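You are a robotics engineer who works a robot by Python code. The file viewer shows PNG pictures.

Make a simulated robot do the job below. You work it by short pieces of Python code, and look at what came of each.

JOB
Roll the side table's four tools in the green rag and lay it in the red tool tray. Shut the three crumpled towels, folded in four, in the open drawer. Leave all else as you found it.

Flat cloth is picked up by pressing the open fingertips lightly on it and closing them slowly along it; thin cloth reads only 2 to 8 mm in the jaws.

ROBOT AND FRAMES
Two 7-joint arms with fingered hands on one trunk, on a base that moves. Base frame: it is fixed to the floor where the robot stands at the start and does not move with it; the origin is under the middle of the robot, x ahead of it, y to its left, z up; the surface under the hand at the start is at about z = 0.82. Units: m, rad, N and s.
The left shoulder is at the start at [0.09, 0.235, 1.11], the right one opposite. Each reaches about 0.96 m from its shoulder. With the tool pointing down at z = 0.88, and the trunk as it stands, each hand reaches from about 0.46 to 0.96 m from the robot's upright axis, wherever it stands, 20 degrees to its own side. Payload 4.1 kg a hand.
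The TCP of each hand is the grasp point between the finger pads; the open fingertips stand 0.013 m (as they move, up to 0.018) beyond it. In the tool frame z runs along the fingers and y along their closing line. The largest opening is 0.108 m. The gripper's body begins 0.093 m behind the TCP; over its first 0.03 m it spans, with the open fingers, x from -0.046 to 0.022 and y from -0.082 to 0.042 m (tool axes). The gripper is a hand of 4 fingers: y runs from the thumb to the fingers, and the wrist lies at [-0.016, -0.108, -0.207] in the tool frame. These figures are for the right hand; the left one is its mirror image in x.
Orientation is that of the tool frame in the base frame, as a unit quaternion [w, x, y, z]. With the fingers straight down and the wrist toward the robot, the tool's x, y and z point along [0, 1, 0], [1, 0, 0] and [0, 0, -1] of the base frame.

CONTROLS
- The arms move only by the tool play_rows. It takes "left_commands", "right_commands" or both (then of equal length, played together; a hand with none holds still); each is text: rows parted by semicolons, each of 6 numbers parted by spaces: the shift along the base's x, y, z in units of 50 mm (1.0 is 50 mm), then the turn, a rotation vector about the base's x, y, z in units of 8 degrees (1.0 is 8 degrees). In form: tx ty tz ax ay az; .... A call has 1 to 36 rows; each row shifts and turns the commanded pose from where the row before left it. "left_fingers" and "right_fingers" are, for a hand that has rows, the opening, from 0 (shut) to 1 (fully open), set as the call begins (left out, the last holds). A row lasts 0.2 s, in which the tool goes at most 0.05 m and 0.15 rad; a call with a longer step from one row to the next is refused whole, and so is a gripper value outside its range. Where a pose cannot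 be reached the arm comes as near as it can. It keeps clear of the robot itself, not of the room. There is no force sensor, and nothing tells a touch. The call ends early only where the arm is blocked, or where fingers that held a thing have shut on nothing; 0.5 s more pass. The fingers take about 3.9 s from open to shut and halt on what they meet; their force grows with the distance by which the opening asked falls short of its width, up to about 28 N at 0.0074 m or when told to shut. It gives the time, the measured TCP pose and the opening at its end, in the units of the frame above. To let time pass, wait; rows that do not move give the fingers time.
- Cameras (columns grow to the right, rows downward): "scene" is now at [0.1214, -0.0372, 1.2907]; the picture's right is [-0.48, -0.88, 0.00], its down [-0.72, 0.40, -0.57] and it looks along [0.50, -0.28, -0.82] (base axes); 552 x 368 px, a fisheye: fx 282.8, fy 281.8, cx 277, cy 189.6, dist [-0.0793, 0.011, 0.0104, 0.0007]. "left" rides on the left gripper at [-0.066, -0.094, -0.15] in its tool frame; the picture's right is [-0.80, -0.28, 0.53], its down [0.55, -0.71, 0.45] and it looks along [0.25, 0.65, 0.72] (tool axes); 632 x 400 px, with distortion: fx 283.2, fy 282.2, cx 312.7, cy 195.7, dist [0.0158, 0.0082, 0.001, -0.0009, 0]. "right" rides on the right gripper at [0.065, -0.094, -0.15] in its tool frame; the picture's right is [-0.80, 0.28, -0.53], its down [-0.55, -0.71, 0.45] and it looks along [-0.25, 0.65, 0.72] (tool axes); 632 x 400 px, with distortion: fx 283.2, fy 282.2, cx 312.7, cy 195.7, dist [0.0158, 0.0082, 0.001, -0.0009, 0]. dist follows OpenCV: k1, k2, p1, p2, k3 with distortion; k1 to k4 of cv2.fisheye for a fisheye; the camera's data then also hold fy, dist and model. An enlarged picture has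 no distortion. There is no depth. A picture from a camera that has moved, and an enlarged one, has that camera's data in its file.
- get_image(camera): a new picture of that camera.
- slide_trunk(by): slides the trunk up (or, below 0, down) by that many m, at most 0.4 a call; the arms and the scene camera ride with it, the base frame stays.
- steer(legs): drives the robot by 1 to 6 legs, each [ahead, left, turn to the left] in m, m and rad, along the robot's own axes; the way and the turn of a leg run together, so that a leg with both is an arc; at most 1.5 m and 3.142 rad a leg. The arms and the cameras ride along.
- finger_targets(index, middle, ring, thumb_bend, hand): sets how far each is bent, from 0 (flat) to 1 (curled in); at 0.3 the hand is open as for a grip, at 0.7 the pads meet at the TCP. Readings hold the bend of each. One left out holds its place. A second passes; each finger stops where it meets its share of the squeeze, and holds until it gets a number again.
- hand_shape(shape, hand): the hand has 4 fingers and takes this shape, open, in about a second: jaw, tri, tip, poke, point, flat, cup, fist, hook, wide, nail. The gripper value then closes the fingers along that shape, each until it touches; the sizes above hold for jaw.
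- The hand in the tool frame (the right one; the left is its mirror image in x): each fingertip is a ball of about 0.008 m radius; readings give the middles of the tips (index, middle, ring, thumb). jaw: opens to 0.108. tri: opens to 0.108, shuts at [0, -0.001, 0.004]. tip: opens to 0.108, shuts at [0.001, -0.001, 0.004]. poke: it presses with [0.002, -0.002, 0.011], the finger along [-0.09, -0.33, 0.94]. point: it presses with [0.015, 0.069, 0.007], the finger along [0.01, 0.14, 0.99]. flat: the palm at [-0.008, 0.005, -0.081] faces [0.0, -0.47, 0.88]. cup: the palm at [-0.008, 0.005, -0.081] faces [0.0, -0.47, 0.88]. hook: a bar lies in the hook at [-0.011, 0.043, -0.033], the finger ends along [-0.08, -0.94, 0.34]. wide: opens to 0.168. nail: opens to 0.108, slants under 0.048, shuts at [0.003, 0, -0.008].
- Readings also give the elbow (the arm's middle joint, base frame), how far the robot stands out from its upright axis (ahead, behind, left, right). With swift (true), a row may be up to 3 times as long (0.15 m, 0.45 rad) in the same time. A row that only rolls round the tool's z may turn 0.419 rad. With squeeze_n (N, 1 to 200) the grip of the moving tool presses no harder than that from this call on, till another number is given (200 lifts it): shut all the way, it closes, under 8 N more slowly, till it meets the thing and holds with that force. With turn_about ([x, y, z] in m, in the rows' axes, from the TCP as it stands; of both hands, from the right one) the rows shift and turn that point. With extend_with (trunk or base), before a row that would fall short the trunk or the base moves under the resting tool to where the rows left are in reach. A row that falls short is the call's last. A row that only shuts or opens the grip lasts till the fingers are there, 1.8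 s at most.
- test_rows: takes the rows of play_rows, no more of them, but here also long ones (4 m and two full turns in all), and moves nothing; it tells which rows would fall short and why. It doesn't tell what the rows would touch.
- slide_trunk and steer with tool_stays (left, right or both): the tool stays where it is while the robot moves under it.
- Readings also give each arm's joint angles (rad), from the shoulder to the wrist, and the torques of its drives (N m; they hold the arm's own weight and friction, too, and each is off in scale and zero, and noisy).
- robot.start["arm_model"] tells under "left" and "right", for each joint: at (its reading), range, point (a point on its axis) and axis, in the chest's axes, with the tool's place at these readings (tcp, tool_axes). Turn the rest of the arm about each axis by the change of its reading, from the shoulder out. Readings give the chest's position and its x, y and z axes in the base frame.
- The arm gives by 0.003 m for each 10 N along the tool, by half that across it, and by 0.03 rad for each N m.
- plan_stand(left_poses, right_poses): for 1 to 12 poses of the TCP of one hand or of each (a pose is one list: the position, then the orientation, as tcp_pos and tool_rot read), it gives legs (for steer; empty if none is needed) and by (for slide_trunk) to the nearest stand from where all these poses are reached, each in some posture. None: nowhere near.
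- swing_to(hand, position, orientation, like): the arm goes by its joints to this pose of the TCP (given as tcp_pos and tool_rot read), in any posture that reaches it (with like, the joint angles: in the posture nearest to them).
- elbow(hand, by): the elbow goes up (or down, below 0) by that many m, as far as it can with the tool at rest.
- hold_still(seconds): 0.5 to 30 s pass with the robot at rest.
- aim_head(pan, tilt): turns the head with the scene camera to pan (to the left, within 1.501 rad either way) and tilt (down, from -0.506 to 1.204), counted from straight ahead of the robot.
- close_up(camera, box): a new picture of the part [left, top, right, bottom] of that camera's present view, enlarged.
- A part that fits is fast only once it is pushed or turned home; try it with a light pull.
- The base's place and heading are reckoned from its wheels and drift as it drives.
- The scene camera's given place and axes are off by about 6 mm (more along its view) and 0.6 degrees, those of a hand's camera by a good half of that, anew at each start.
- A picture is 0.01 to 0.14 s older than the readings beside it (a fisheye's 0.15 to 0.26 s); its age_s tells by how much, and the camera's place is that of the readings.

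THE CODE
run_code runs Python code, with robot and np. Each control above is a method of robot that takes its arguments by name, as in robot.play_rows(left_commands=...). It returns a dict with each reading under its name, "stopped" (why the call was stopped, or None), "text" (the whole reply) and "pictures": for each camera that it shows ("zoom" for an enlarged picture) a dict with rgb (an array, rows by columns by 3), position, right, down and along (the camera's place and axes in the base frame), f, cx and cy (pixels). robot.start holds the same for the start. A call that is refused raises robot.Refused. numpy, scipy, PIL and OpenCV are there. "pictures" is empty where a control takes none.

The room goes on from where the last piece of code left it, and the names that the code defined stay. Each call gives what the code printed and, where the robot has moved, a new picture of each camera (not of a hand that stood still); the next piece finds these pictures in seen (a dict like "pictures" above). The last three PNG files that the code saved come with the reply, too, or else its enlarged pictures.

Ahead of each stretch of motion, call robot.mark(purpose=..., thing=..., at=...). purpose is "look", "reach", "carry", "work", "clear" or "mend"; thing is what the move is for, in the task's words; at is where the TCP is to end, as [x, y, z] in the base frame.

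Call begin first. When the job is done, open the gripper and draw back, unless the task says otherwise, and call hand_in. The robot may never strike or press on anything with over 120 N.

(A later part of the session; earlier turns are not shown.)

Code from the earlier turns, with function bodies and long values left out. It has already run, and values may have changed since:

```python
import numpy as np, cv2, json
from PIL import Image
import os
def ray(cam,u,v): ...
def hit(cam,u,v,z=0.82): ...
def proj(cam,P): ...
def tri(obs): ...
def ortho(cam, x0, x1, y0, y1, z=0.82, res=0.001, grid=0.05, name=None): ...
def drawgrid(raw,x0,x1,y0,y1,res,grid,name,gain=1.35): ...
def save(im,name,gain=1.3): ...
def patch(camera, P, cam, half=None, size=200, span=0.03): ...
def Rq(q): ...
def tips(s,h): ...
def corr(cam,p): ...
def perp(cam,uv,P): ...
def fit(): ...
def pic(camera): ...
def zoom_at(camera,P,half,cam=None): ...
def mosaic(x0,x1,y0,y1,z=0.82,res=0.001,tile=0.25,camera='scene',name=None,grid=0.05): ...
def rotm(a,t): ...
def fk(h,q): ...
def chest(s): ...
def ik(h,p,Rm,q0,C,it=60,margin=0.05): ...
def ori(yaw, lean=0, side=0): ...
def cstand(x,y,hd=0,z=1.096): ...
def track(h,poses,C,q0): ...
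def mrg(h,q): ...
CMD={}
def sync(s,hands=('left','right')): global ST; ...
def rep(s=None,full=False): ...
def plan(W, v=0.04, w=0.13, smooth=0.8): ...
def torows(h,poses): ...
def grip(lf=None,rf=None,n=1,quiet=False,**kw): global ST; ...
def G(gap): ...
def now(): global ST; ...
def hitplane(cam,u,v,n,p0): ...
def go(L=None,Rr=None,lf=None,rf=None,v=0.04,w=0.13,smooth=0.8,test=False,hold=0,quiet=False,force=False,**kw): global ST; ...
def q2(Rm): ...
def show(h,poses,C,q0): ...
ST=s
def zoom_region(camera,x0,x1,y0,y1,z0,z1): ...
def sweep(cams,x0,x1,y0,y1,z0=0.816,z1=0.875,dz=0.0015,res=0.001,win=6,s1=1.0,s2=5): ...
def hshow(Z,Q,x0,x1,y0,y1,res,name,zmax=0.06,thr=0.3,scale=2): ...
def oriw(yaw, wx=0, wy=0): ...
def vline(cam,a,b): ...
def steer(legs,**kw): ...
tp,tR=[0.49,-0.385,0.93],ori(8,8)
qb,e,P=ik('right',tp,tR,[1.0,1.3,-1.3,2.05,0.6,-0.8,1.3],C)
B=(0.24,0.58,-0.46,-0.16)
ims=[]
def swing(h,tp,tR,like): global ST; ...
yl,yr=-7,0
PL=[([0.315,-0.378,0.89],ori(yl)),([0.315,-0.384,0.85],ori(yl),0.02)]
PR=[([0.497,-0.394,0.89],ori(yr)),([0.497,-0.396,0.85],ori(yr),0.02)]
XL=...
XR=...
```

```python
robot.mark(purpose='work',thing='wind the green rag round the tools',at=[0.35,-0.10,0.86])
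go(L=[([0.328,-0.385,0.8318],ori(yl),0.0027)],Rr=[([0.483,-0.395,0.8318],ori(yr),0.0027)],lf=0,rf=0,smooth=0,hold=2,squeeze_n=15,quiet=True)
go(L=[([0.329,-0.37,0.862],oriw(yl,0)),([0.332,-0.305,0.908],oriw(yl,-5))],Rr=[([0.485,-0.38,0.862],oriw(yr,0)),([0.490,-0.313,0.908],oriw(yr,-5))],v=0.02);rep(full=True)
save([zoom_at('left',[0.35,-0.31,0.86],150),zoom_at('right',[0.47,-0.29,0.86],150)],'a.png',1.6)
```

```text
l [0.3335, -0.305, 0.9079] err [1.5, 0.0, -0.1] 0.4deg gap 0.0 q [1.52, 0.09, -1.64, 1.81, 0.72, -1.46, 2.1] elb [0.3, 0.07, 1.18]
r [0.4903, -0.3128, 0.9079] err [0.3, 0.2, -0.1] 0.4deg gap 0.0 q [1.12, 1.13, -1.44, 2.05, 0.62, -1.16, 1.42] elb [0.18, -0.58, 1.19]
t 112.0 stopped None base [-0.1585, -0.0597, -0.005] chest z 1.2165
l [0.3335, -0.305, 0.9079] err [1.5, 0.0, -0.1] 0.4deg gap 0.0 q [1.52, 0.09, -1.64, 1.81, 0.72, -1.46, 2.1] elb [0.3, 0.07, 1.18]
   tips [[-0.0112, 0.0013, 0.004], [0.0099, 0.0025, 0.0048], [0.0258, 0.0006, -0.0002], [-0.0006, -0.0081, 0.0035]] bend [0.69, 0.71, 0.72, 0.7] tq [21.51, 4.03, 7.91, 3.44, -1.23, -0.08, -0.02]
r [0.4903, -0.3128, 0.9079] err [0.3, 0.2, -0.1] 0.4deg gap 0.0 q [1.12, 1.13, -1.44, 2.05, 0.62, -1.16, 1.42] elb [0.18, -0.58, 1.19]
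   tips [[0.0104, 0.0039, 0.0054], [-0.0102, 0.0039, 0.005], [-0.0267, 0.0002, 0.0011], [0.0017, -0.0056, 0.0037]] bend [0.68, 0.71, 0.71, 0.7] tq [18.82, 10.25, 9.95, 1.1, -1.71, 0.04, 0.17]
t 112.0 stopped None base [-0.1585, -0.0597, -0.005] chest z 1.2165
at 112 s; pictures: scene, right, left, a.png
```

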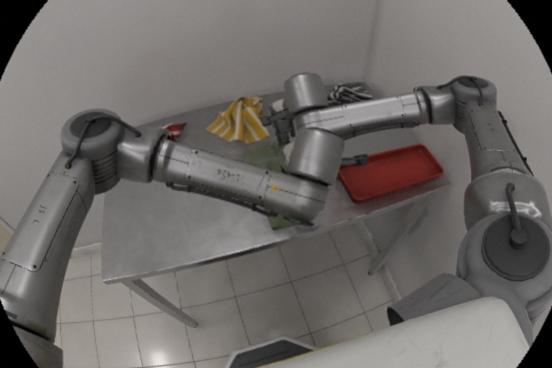

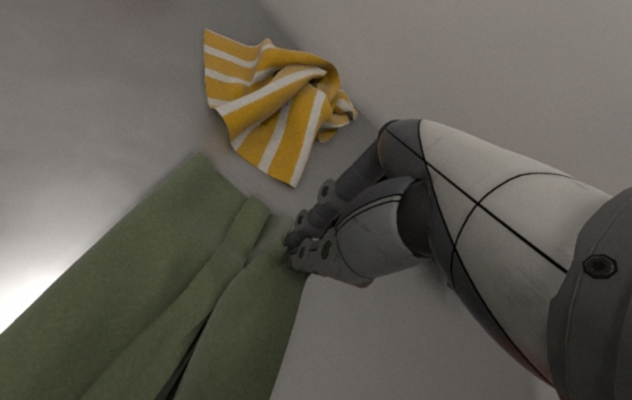

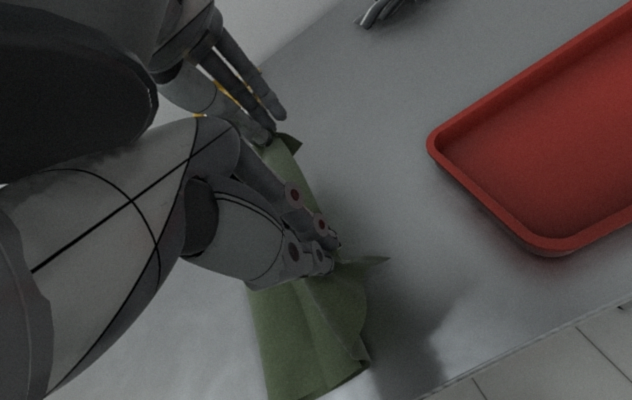

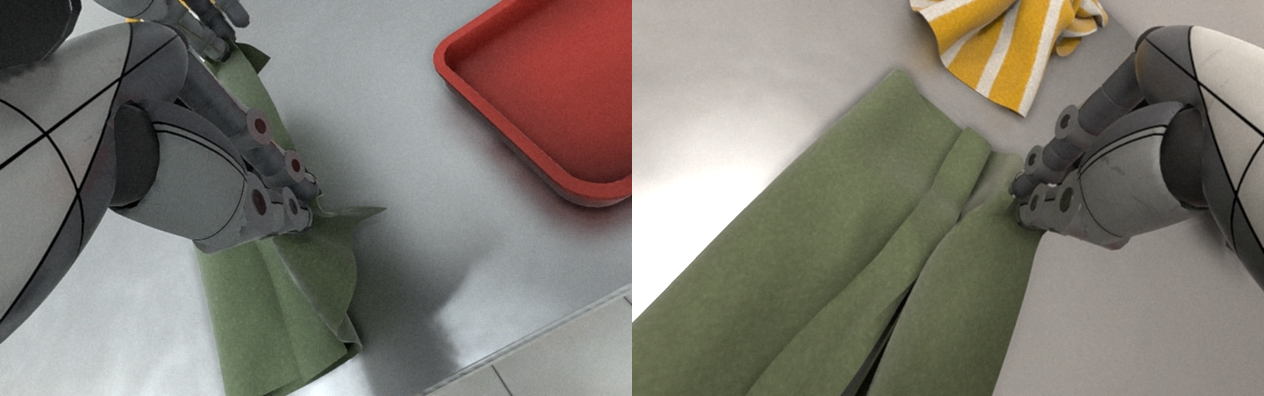

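```python
go(L=[([0.334,-0.278,0.938],oriw(yl,-9)),([0.336,-0.255,0.958],oriw(yl,-13))],Rr=[([0.492,-0.286,0.938],oriw(yr,-9)),([0.494,-0.263,0.958],oriw(yr,-13))],v=0.012)
save([zoom_at('left',[0.30,-0.25,0.85],110),zoom_at('right',[0.47,-0.24,0.85],150),zoom_at('scene',[0.32,-0.24,0.85],50)],'a.png',1.6)
```

```text
l [0.3376, -0.2549, 0.9572] err [1.6, 0.1, -0.8] 0.4deg gap 0.0 q [1.5, 0.3, -1.59, 2.04, 0.65, -1.44, 2.15] elb [0.31, 0.15, 1.2]
r [0.4944, -0.2628, 0.9582] err [0.4, 0.2, 0.2] 0.3deg gap 0.0 q [1.28, 1.0, -1.46, 2.08, 0.71, -1.42, 1.42] elb [0.23, -0.53, 1.22]
t 118.0 stopped None base [-0.1585, -0.0597, -0.005] chest z 1.217
at 118 s; pictures: scene, right, left, a.png
```

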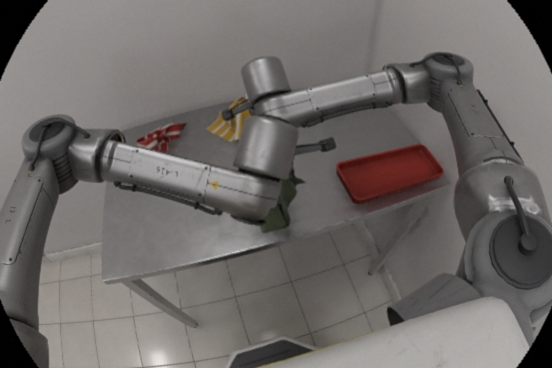

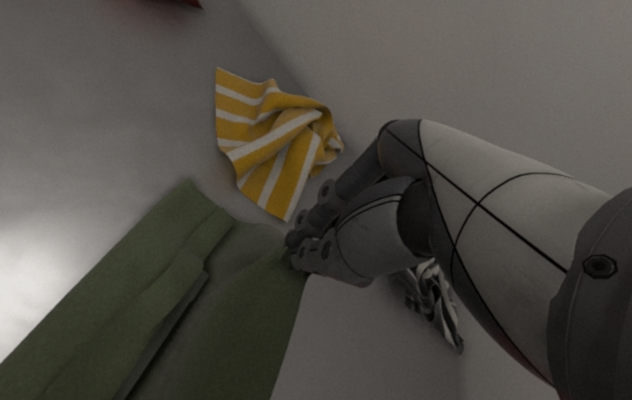

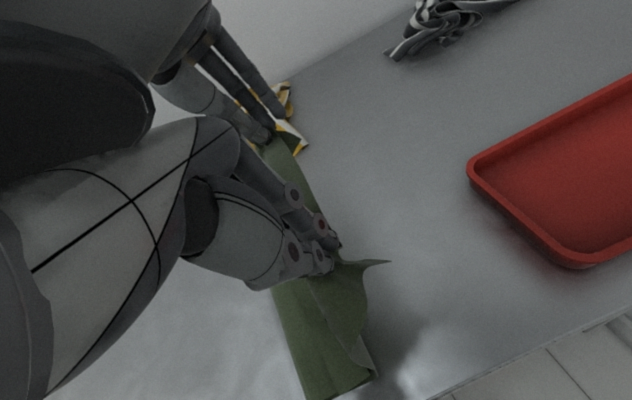

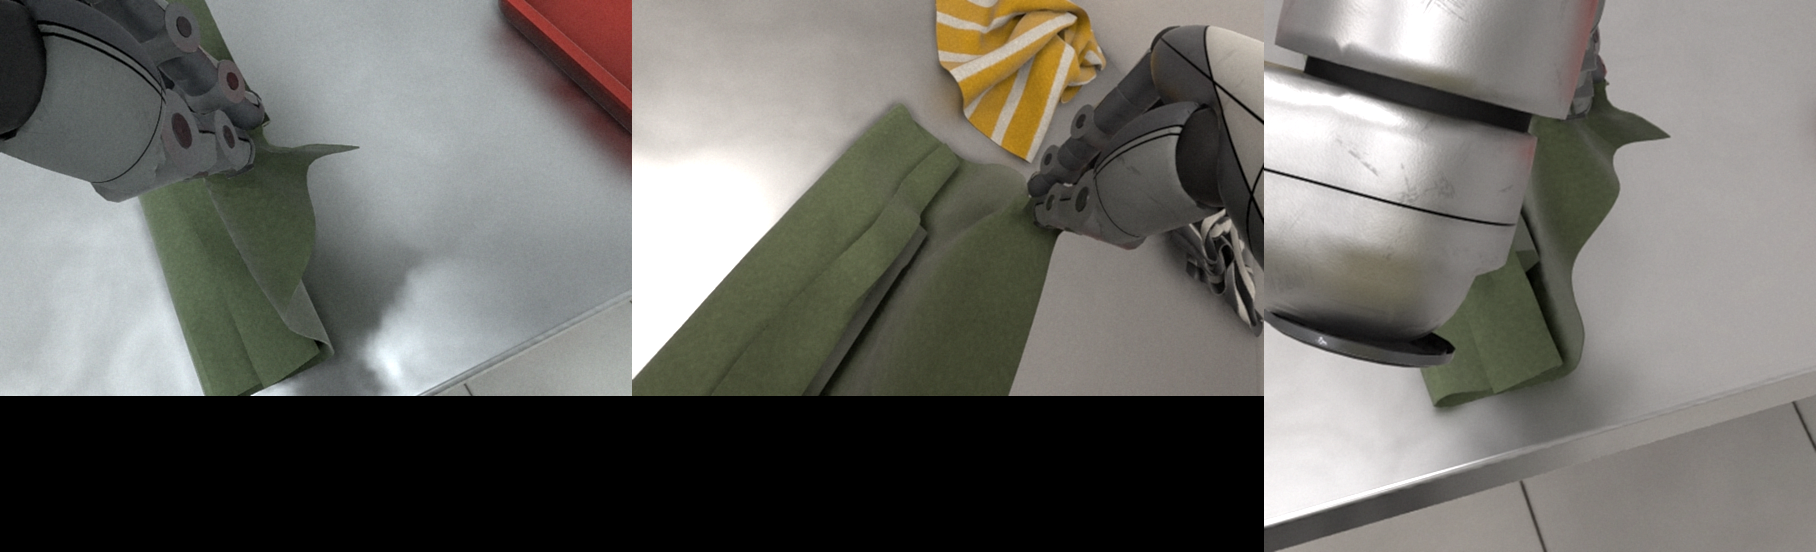

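```python
def multi(B,z,cams,res=0.0008,grid=0.04,name='a.png',gain=1.5,vert=False,tile=0.35):
    ims=[]
    for n in cams:
        m=mosaic(*B,z=z,res=res,camera=n,tile=tile);drawgrid(m,*B,res,grid,'tmp.png',gain=gain);ims.append(np.array(Image.open('tmp.png')))
    os.remove('tmp.png');Image.fromarray((np.vstack if vert else np.hstack)(ims)).save(name)
multi((0.24,0.60,-0.32,-0.12),0.838,('scene','left','right'),res=0.0007,grid=0.02)
```

```text
at 118 s; pictures: a.png
```

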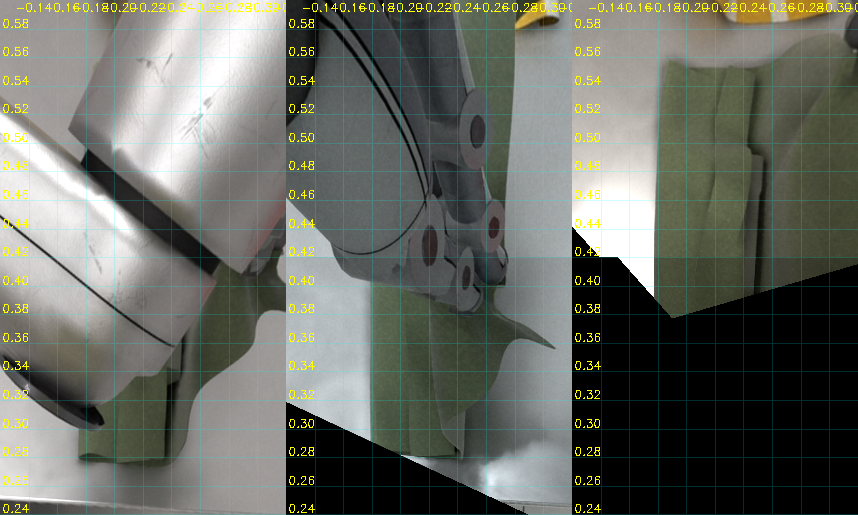

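```python
PL=[([0.339,-0.215,0.954],oriw(yl,-20)),([0.341,-0.178,0.935],oriw(yl,-29)),([0.343,-0.148,0.897],oriw(yl,-38)),([0.344,-0.134,0.854],oriw(yl,-45))]
PR=[([0.496,-0.221,0.954],oriw(yr,-20)),([0.498,-0.183,0.935],oriw(yr,-29)),([0.500,-0.153,0.897],oriw(yr,-38)),([0.501,-0.139,0.853],oriw(yr,-45))]
go(L=PL,Rr=PR,v=0.02,w=0.08)
save([zoom_at('left',[0.33,-0.18,0.84],150),zoom_at('right',[0.45,-0.18,0.84],170),zoom_at('scene',[0.40,-0.2,0.85],60)],'a.png',1.6)
```

```text
11 rows: left hand would fall short: row 8 (row 8: the arm would meet the other arm; short by 0.011 m and 0.035 rad; another posture of the arm reaches the last pose; with extend_with the robot looks for a place from which the rows are in reach)
Traceback (most recent call last):
  File "code59", line 4, in <module>
    go(L=PL,Rr=PR,v=0.02,w=0.08)
    ~~^^^^^^^^^^^^^^^^^^^^^^^^^^
  File "code33", line 17, in go
    if not ok and not force: raise RuntimeError('not in reach; nothing moved')
                             ^^^^^^^^^^^^^^^^^^^^^^^^^^^^^^^^^^^^^^^^^^^^^^^^^
RuntimeError: not in reach; nothing moved
at 118 s; pictures: scene
```

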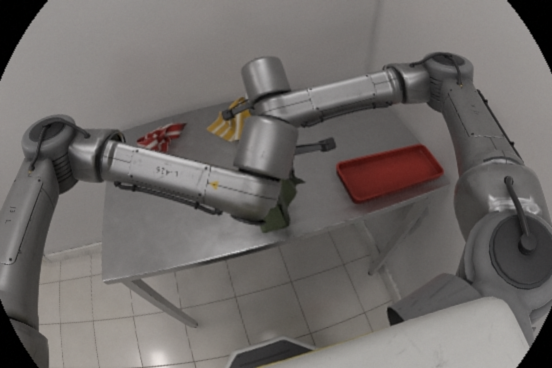

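```python
for tl,tr_,wl,wr in ((-45,-38,-8,8),(-45,-30,-10,10),(-40,-25,-10,10)):
    fs=(0.25,0.5,0.75,1.0)
    PL=[(p,oriw(yl,-13+(tl+13)*f,wl*min(1,f*1.6))) for p,f in zip(([0.339,-0.215,0.954],[0.341,-0.178,0.935],[0.343,-0.148,0.897],[0.344,-0.134,0.854]),fs)]
    PR=[(p,oriw(yr,-13+(tr_+13)*f,wr*min(1,f*1.6))) for p,f in zip(([0.496,-0.221,0.954],[0.498,-0.183,0.935],[0.500,-0.153,0.897],[0.501,-0.139,0.853]),fs)]
    if go(L=PL,Rr=PR,v=0.02,w=0.08,test=True): break
go(L=PL,Rr=PR,v=0.02,w=0.08)
save([zoom_at('left',[0.33,-0.18,0.84],150),zoom_at('right',[0.45,-0.18,0.84],170),zoom_at('scene',[0.40,-0.2,0.85],60)],'a.png',1.6)
```

```text
11 rows: every row is in reach
l [0.3456, -0.1341, 0.8536] err [1.6, -0.1, -0.4] 0.3deg gap 0.0 q [0.89, 0.7, -1.66, 2.01, -0.45, -0.85, 2.48] elb [0.21, 0.36, 1.04]
r [0.502, -0.1388, 0.8534] err [1.0, 0.2, 0.4] 0.3deg gap 0.0 q [1.36, 0.4, -1.7, 1.58, 0.8, -1.68, 1.32] elb [0.3, -0.33, 1.16]
t 121.5 stopped None base [-0.1585, -0.0597, -0.005] chest z 1.2163
at 122 s; pictures: scene, right, left, a.png
```

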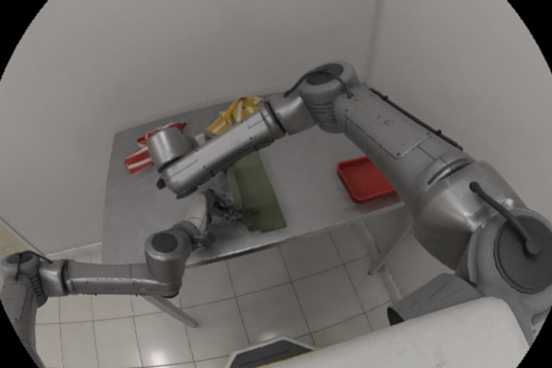

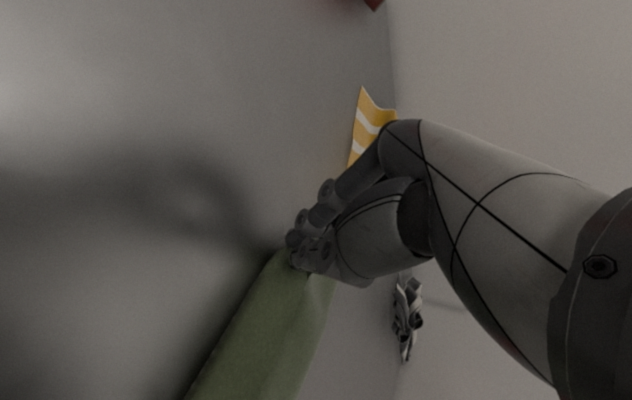

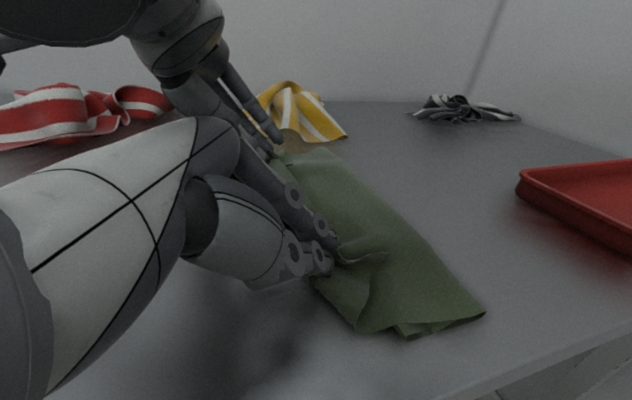

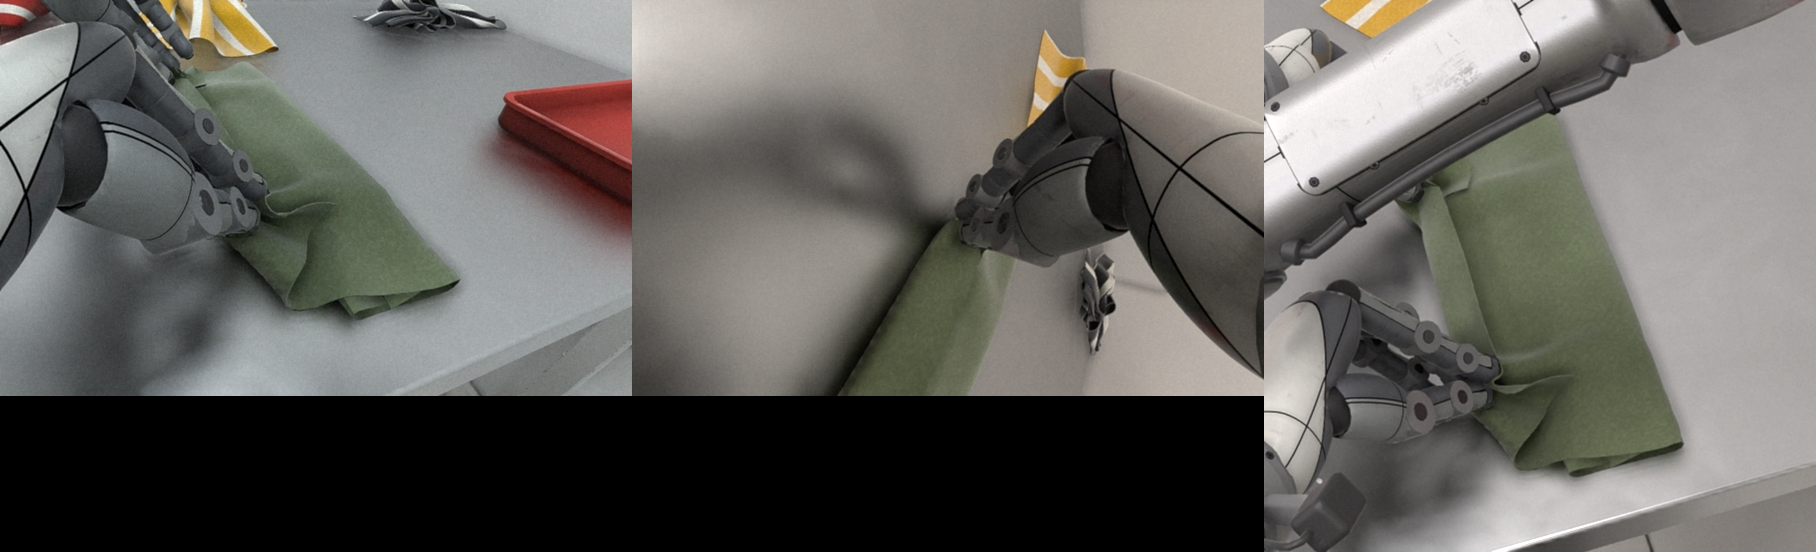

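```python
robot.mark(purpose='clear',thing='green rag',at=[0.35,-0.05,0.93])
grip(lf=G(0.02),rf=G(0.02),quiet=True)
PL=[([0.342,-0.112,0.88],oriw(yl,-42,-8),0.02),([0.38,0.08,0.97],oriw(-15,-10,0))]
PR=[([0.503,-0.12,0.88],oriw(yr,-36,8),0.02),([0.47,-0.19,0.95],ori(45))]
go(L=PL,Rr=PR,rf=1.0)
multi((0.24,0.60,-0.32,-0.06),0.835,('scene','right'),res=0.0006,grid=0.02)
save([zoom_at('left',[0.40,-0.18,0.84],110),zoom_at('scene',[0.40,-0.2,0.85],55)],'b.png',1.6)
```

```text
l [0.3814, 0.08, 0.9696] err [1.4, 0.0, -0.4] 0.1deg gap 0.0194 q [1.6, 1.23, -2.01, 2.4, 0.38, -0.8, 1.9] elb [0.18, 0.45, 1.32]
r [0.4705, -0.1902, 0.9503] err [0.5, -0.2, 0.3] 0.1deg gap 0.1079 q [1.27, 1.08, -1.45, 2.06, 1.02, -0.75, 0.68] elb [0.21, -0.56, 1.23]
t 125.9 stopped None base [-0.1585, -0.0597, -0.005] chest z 1.2165
at 126 s; pictures: scene, right, left, a.png, b.png
```

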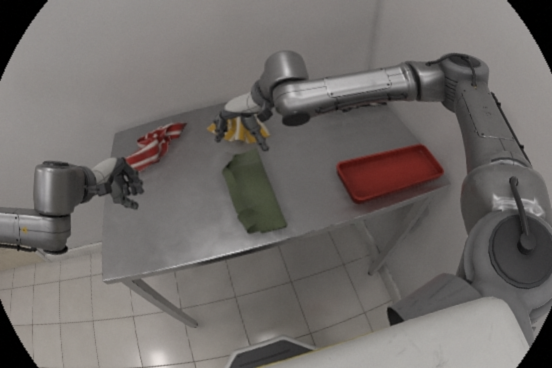

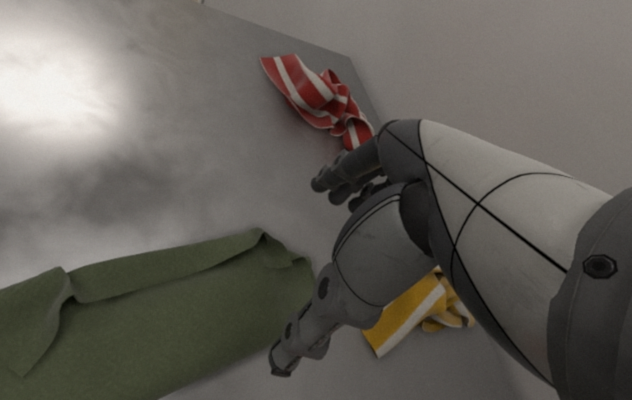

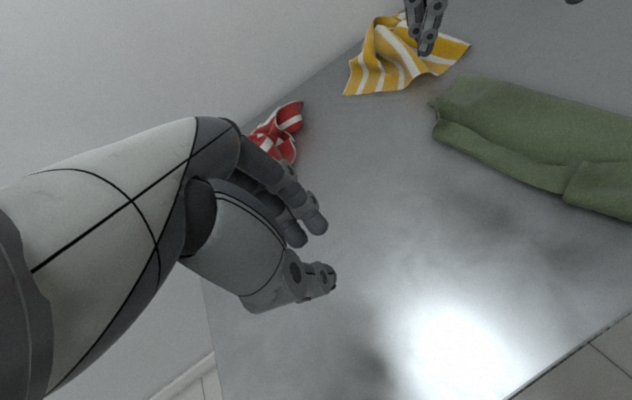

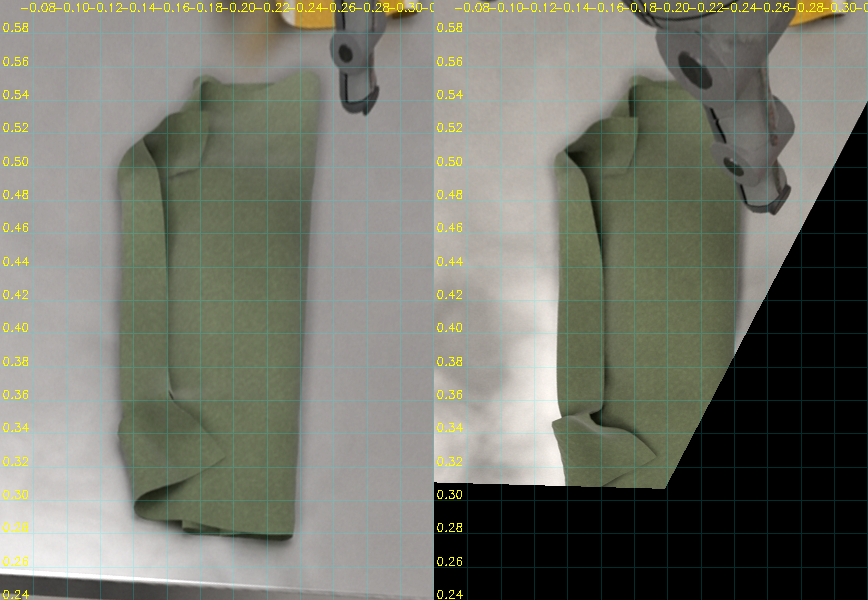

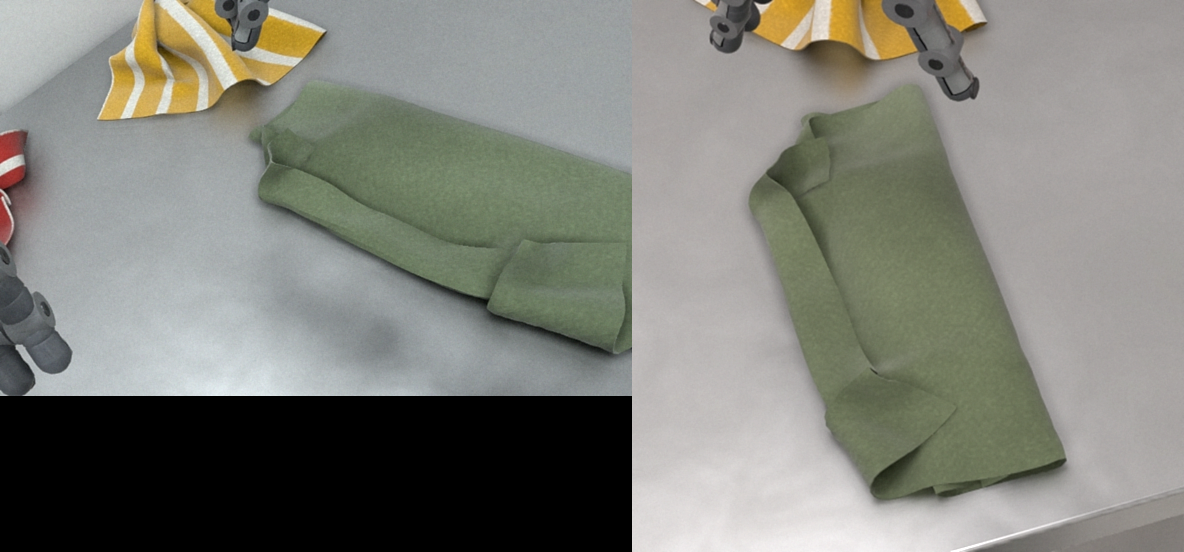

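```python
B=(0.29,0.52,-0.27,-0.11)
cs=[zoom_region(n,*B,0.82,0.86) for n in ('left','right','scene')]
Z,Q=sweep([cs[1],cs[2]],*B,win=4);Z2,Q2=sweep([cs[0],cs[2]],*B,win=4)
hshow(np.hstack([Z,Z2]),np.hstack([Q,Q2]),B[0],B[1],B[2]-0.16,B[3],0.001,'a.png',zmax=0.05,scale=3)
print([round(-0.11-j*0.001,3) for j in range(20,145,8)])
for x in (0.37,0.40,0.42,0.44,0.47):
    i=int((B[1]-x)/0.001)
    for ZZ,QQ in ((Z,Q),(Z2,Q2)): print(x,[ (int(round((ZZ[i,j]-0.82)*1000)) if QQ[i,j]>0.35 else None) for j in range(20,145,8)])
```

```text
[-0.13, -0.138, -0.146, -0.154, -0.162, -0.17, -0.178, -0.186, -0.194, -0.202, -0.21, -0.218, -0.226, -0.234, -0.242, -0.25]
0.37 [8, 9, None, 15, 15, 51, 54, 8, None, None, None, None, None, None, None, None]
0.37 [48, -1, None, 14, 12, 12, None, 20, 14, 21, 21, 21, None, 18, 17, None]
0.4 [8, 9, None, None, 11, 11, 54, 23, 23, 24, 24, 23, None, 48, 38, None]
0.4 [47, -3, None, 6, 6, None, 15, 20, 21, 21, 21, 44, 24, 18, 18, 17]
0.42 [5, 8, None, None, 12, 14, None, 21, 23, 21, 26, 26, None, 36, 20, 8]
0.42 [-1, -3, None, None, 8, 15, 18, 20, 21, 23, 24, 26, None, 18, 17, 17]
0.44 [6, 8, None, 11, 12, 14, None, 23, 23, 24, 29, 23, None, 38, 24, 12]
0.44 [-3, -4, None, 8, 6, None, None, 9, -1, 24, 24, 11, None, 18, 17, 15]
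0.47 [8, 11, None, 23, 23, 14, None, 23, 11, 42, None, 30, 30, None, 5, 8]
0.47 [-1, -3, None, 18, 15, None, None, 20, 21, 23, 42, 26, 26, 18, 17, 17]
at 126 s; pictures: a.png
```

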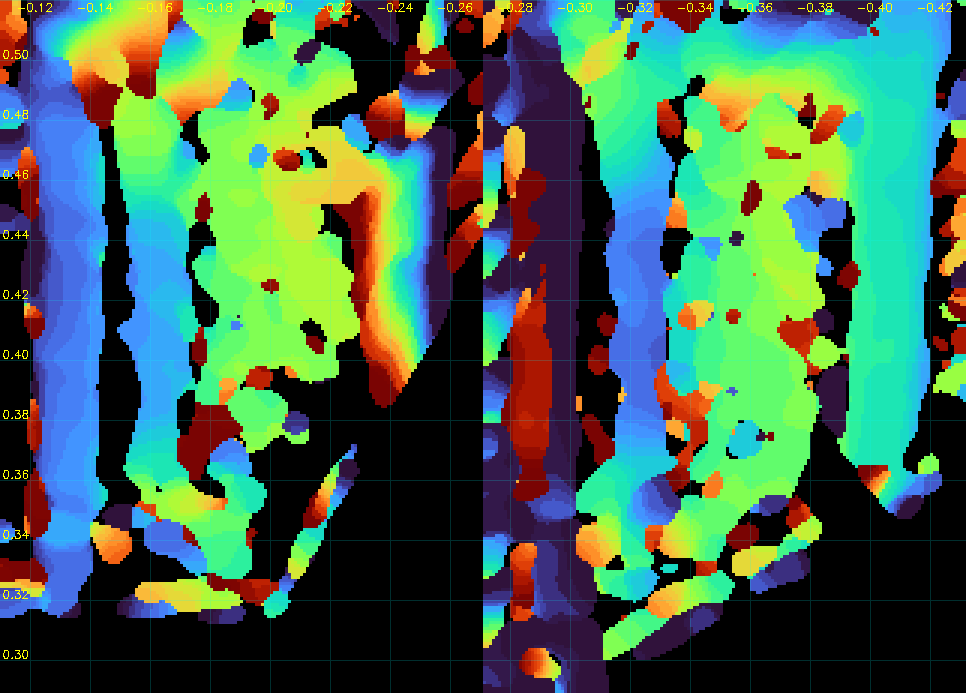

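```python
robot.mark(purpose='reach',thing='rolled green rag',at=[0.417,-0.212,0.834])
o=ori(87)
go(Rr=[([0.42,-0.21,0.90],ori(84)),([0.417,-0.212,0.865],o,0.02),([0.417,-0.212,0.8342],o,0.012)],rf=G(0.072));
save([zoom_at('right',[0.40,-0.2,0.83],130),zoom_at('left',[0.42,-0.18,0.84],80)],'b.png',1.6)
```

```text
l [0.3807, 0.0809, 0.9697] err [0.7, 0.9, -0.3] 0.1deg gap 0.0194 q [1.6, 1.23, -2.02, 2.4, 0.38, -0.8, 1.9] elb [0.18, 0.45, 1.32]
r [0.4176, -0.2115, 0.8346] err [0.6, 0.5, 0.4] 0.4deg gap 0.073 q [1.21, 1.03, -1.52, 1.88, 1.79, -0.62, -0.66] elb [0.22, -0.55, 1.2]
t 128.7 stopped None base [-0.1585, -0.0597, -0.005] chest z 1.2152
at 129 s; pictures: scene, right, b.png
```

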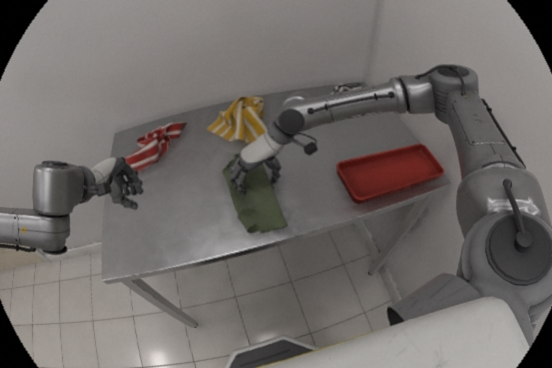

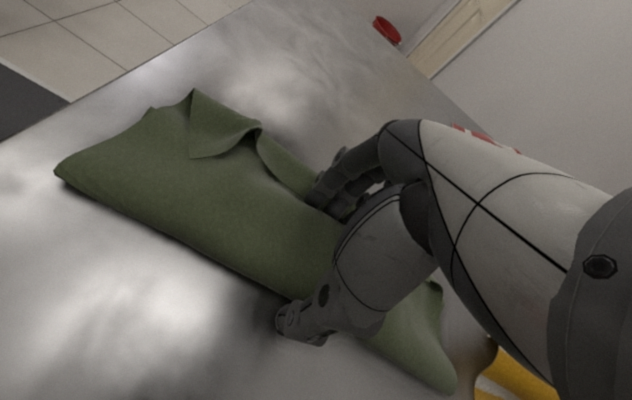

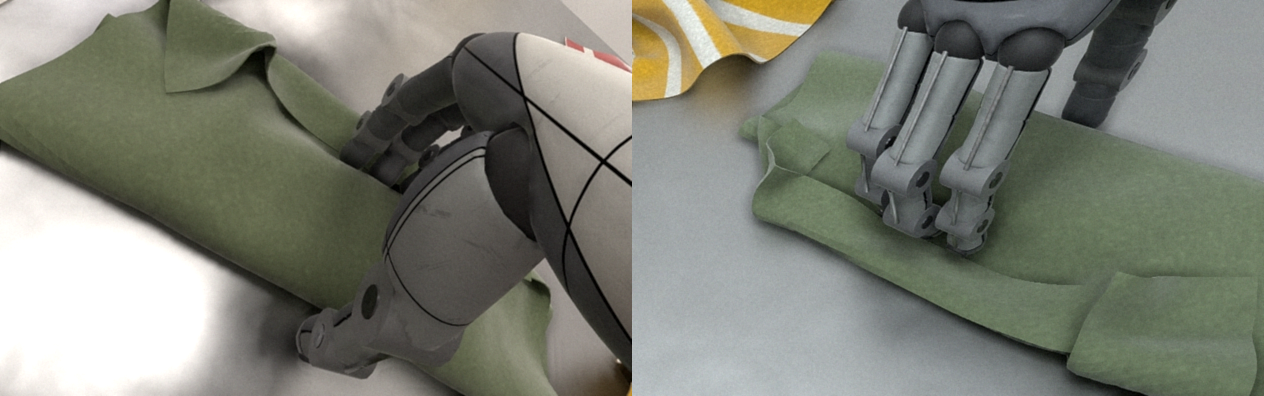

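```python
grip(rf=0,squeeze_n=20,n=8)
save([zoom_at('right',[0.40,-0.2,0.83],130),zoom_at('left',[0.42,-0.19,0.84],80),zoom_at('scene',[0.40,-0.2,0.85],50)],'b.png',1.6)
```

```text
l [0.381, 0.0806, 0.9694] err [1.0, 0.6, -0.6] 0.1deg gap 0.0194 q [1.6, 1.23, -2.01, 2.4, 0.38, -0.8, 1.9] elb [0.18, 0.45, 1.32]
   tips [[-0.0091, 0.0181, 0.004], [0.0106, 0.0178, 0.004], [0.0271, 0.0179, -0.0004], [0.0019, -0.018, 0.0042]] bend [0.63, 0.63, 0.63, 0.64] tq [19.64, 4.21, 6.26, 2.91, -0.93, -0.06, 0.01]
r [0.4174, -0.2115, 0.8354] err [0.4, 0.5, 1.2] 0.3deg gap 0.0163 q [1.21, 1.03, -1.52, 1.88, 1.79, -0.62, -0.66] elb [0.22, -0.55, 1.2]
   tips [[0.0091, 0.0059, 0.0046], [-0.0097, 0.007, 0.0041], [-0.0265, 0.0195, -0.0014], [-0.0029, -0.0342, 0.0033]] bend [0.68, 0.7, 0.62, 0.55] tq [19.04, 9.36, 8.01, 0.8, -0.72, 0.32, 0.08]
t 133.0 stopped None base [-0.1585, -0.0597, -0.005] chest z 1.2152
at 133 s; pictures: scene, right, b.png
```

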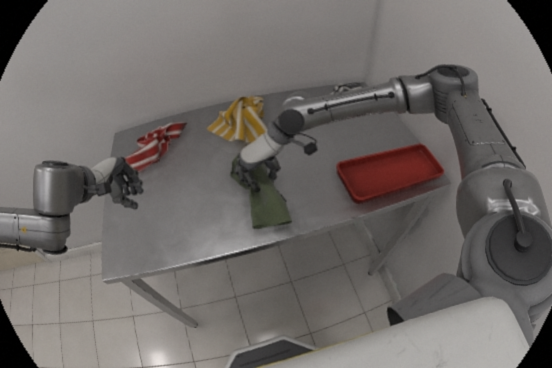

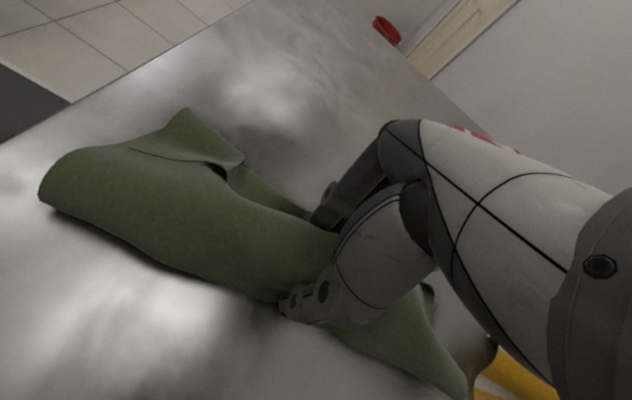

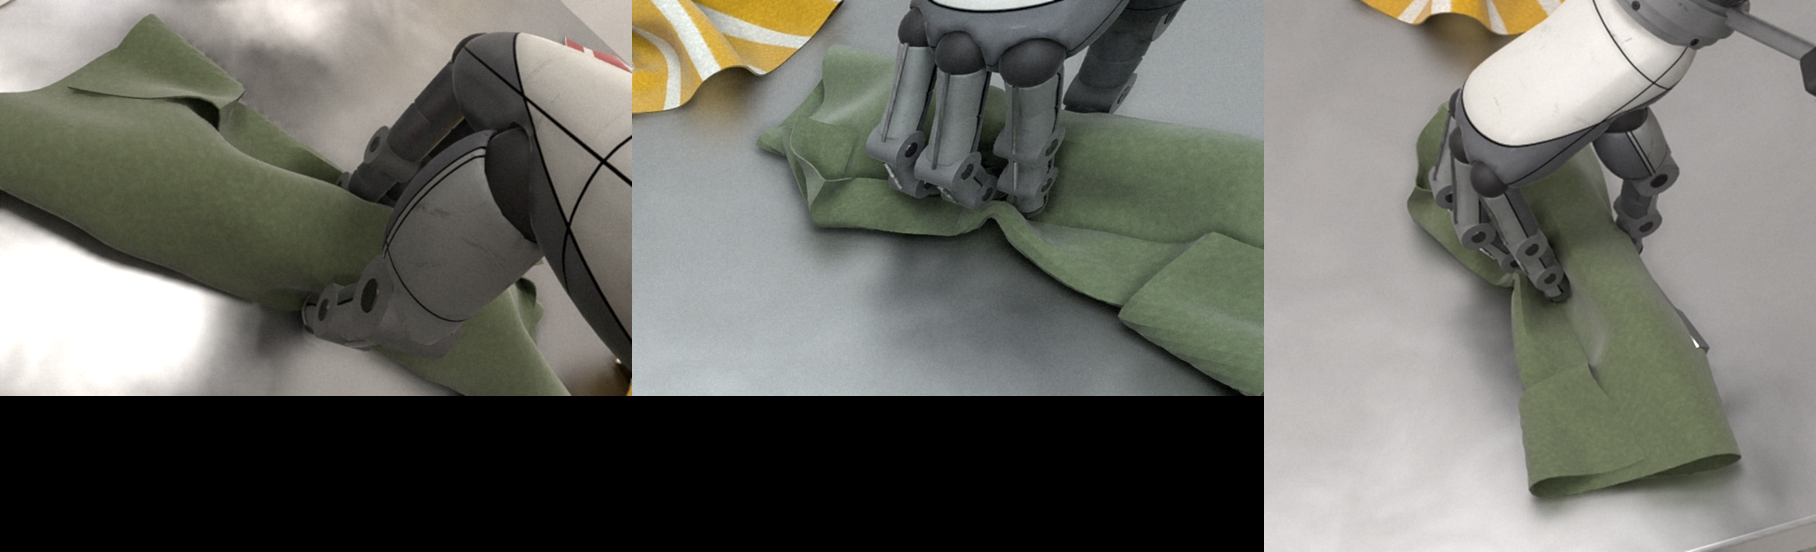

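```python
save([zoom_at('scene',[0.35,-0.24,0.83],24),zoom_at('right',[0.35,-0.24,0.83],80)],'b.png',1.7)
multi((0.24,0.60,-0.32,-0.10),0.835,('scene','right','left'),res=0.0006,grid=0.02)
```

```text
at 138 s; pictures: b.png, a.png
```

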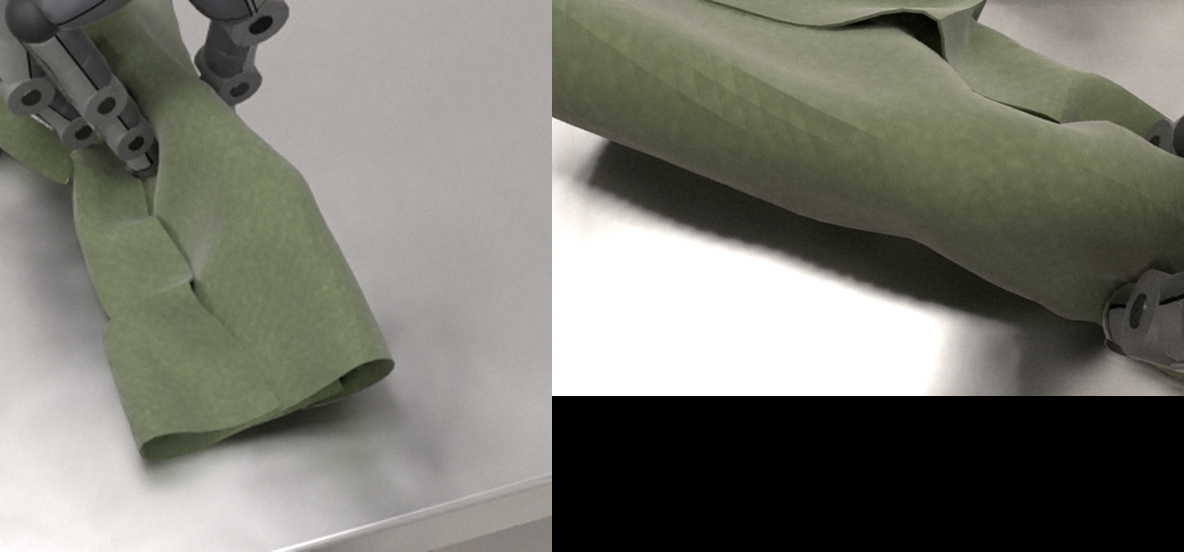

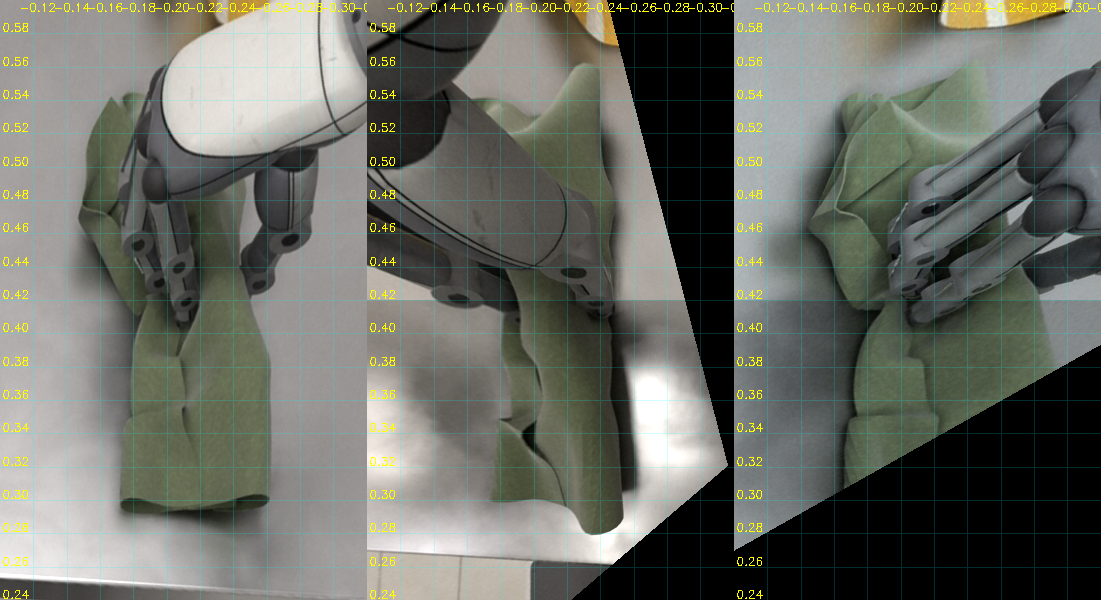

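```python
robot.mark(purpose='carry',thing='rolled green rag',at=[0.325,-0.597,0.84])
go(Rr=[([0.417,-0.214,0.86],ori(87,2),0.012),([0.415,-0.225,0.915],ori(84,10),0.02)],rf=0,squeeze_n=15);rep(full=True)
save([zoom_at('right',[0.38,-0.22,0.89],170),zoom_at('left',[0.42,-0.22,0.87],100),zoom_at('scene',[0.40,-0.22,0.88],55)],'b.png',1.6)
```

```text
l [0.3813, 0.0804, 0.9694] err [1.3, 0.4, -0.6] 0.1deg gap 0.0194 q [1.6, 1.23, -2.01, 2.4, 0.38, -0.8, 1.9] elb [0.18, 0.45, 1.32]
r [0.4158, -0.2252, 0.9157] err [0.8, -0.2, 0.7] 0.3deg gap 0.0038 q [1.18, 1.19, -1.35, 1.96, 2.04, -0.63, -0.8] elb [0.18, -0.59, 1.22]
t 139.6 stopped None base [-0.1585, -0.0597, -0.005] chest z 1.2156
l [0.3813, 0.0804, 0.9694] err [1.3, 0.4, -0.6] 0.1deg gap 0.0194 q [1.6, 1.23, -2.01, 2.4, 0.38, -0.8, 1.9] elb [0.18, 0.45, 1.32]
   tips [[-0.0091, 0.0181, 0.004], [0.0106, 0.0178, 0.004], [0.0271, 0.0179, -0.0004], [0.0019, -0.018, 0.0042]] bend [0.63, 0.63, 0.63, 0.64] tq [19.36, 4.05, 6.25, 3.06, -0.92, -0.04, 0.03]
r [0.4158, -0.2252, 0.9157] err [0.8, -0.2, 0.7] 0.3deg gap 0.0038 q [1.18, 1.19, -1.35, 1.96, 2.04, -0.63, -0.8] elb [0.18, -0.59, 1.22]
   tips [[0.0107, 0.002, 0.0043], [-0.0101, 0.003, 0.0055], [-0.0275, 0.0099, 0.0], [-0.0018, -0.0254, 0.003]] bend [0.7, 0.71, 0.69, 0.58] tq [19.25, 10.57, 10.9, 0.51, -0.32, 0.76, 0.16]
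t 139.6 stopped None base [-0.1585, -0.0597, -0.005] chest z 1.2156
at 140 s; pictures: scene, right, b.png
```

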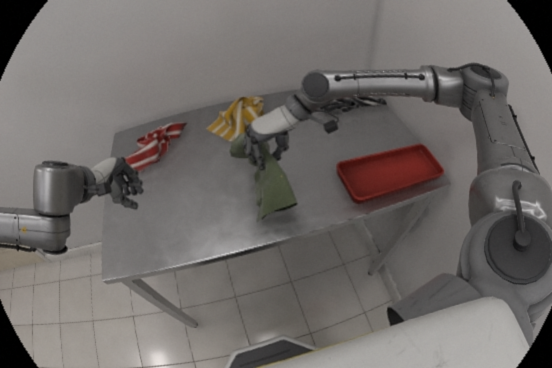

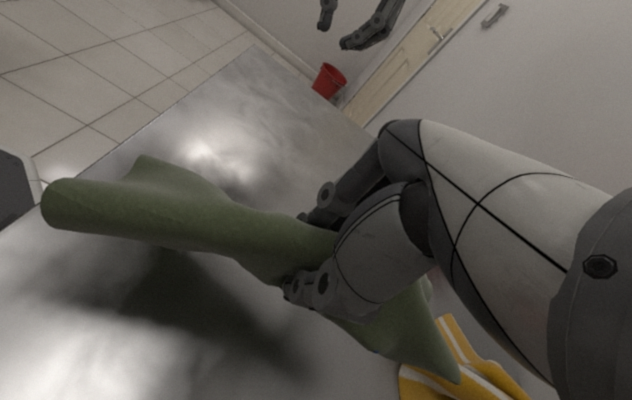

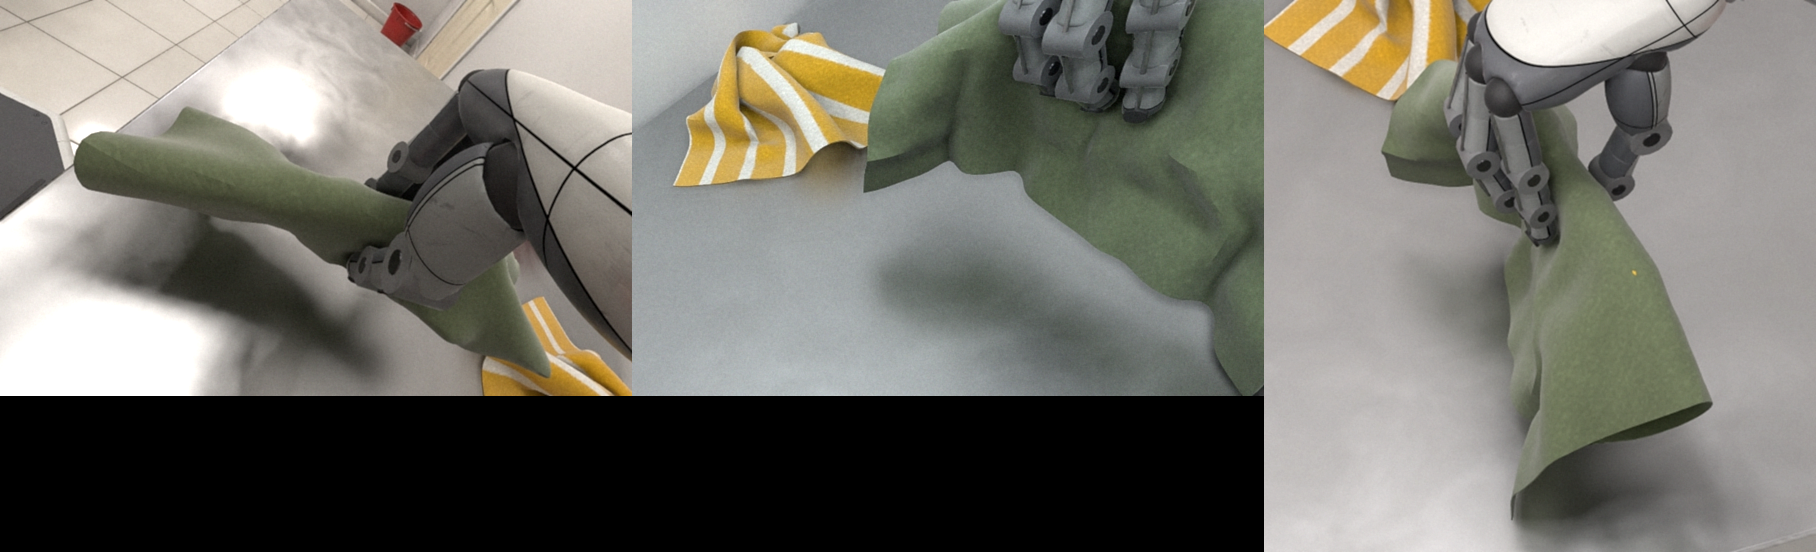

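```python
zr,zl,zs=zoom_at('right',[0.38,-0.22,0.89],170),zoom_at('left',[0.42,-0.22,0.87],100),zoom_at('scene',[0.40,-0.22,0.88],55)
print('near right',tri([(zr,78,160),(zs,446,404)]))
print('far tail corner',tri([(zl,232,191),(zs,124,176)]))
print('near tail corner',tri([(zl,618,396),(zs,248,519)]))
for z in (0.88,0.89,0.90,0.91): print(z,np.round(hit(zr,548,376,z),3),np.round(hit(zr,182,108,z),3))
print(hit(zl,387,172,0.87),hit(zl,550,298,0.85))
save([zr,zs],'b.png',1.6)
```

```text
near right (array([ 0.28560646, -0.25790975,  0.90657651]), [0.0017, 0.0017])
far tail corner (array([ 0.52594058, -0.16713189,  0.8577561 ]), [0.0, 0.0])
near tail corner (array([ 0.30802785, -0.16693687,  0.82318343]), [0.0006, 0.0006])
0.88 [ 0.6  -0.25  0.88] [ 0.292 -0.184  0.88 ]
0.89 [ 0.584 -0.255  0.89 ] [ 0.295 -0.193  0.89 ]
0.9 [ 0.569 -0.26   0.9  ] [ 0.298 -0.202  0.9  ]
0.91 [ 0.553 -0.265  0.91 ] [ 0.301 -0.212  0.91 ]
[ 0.44967153 -0.20585642  0.87      ] [ 0.35008131 -0.18083932  0.85      ]
at 144 s; pictures: b.png
```

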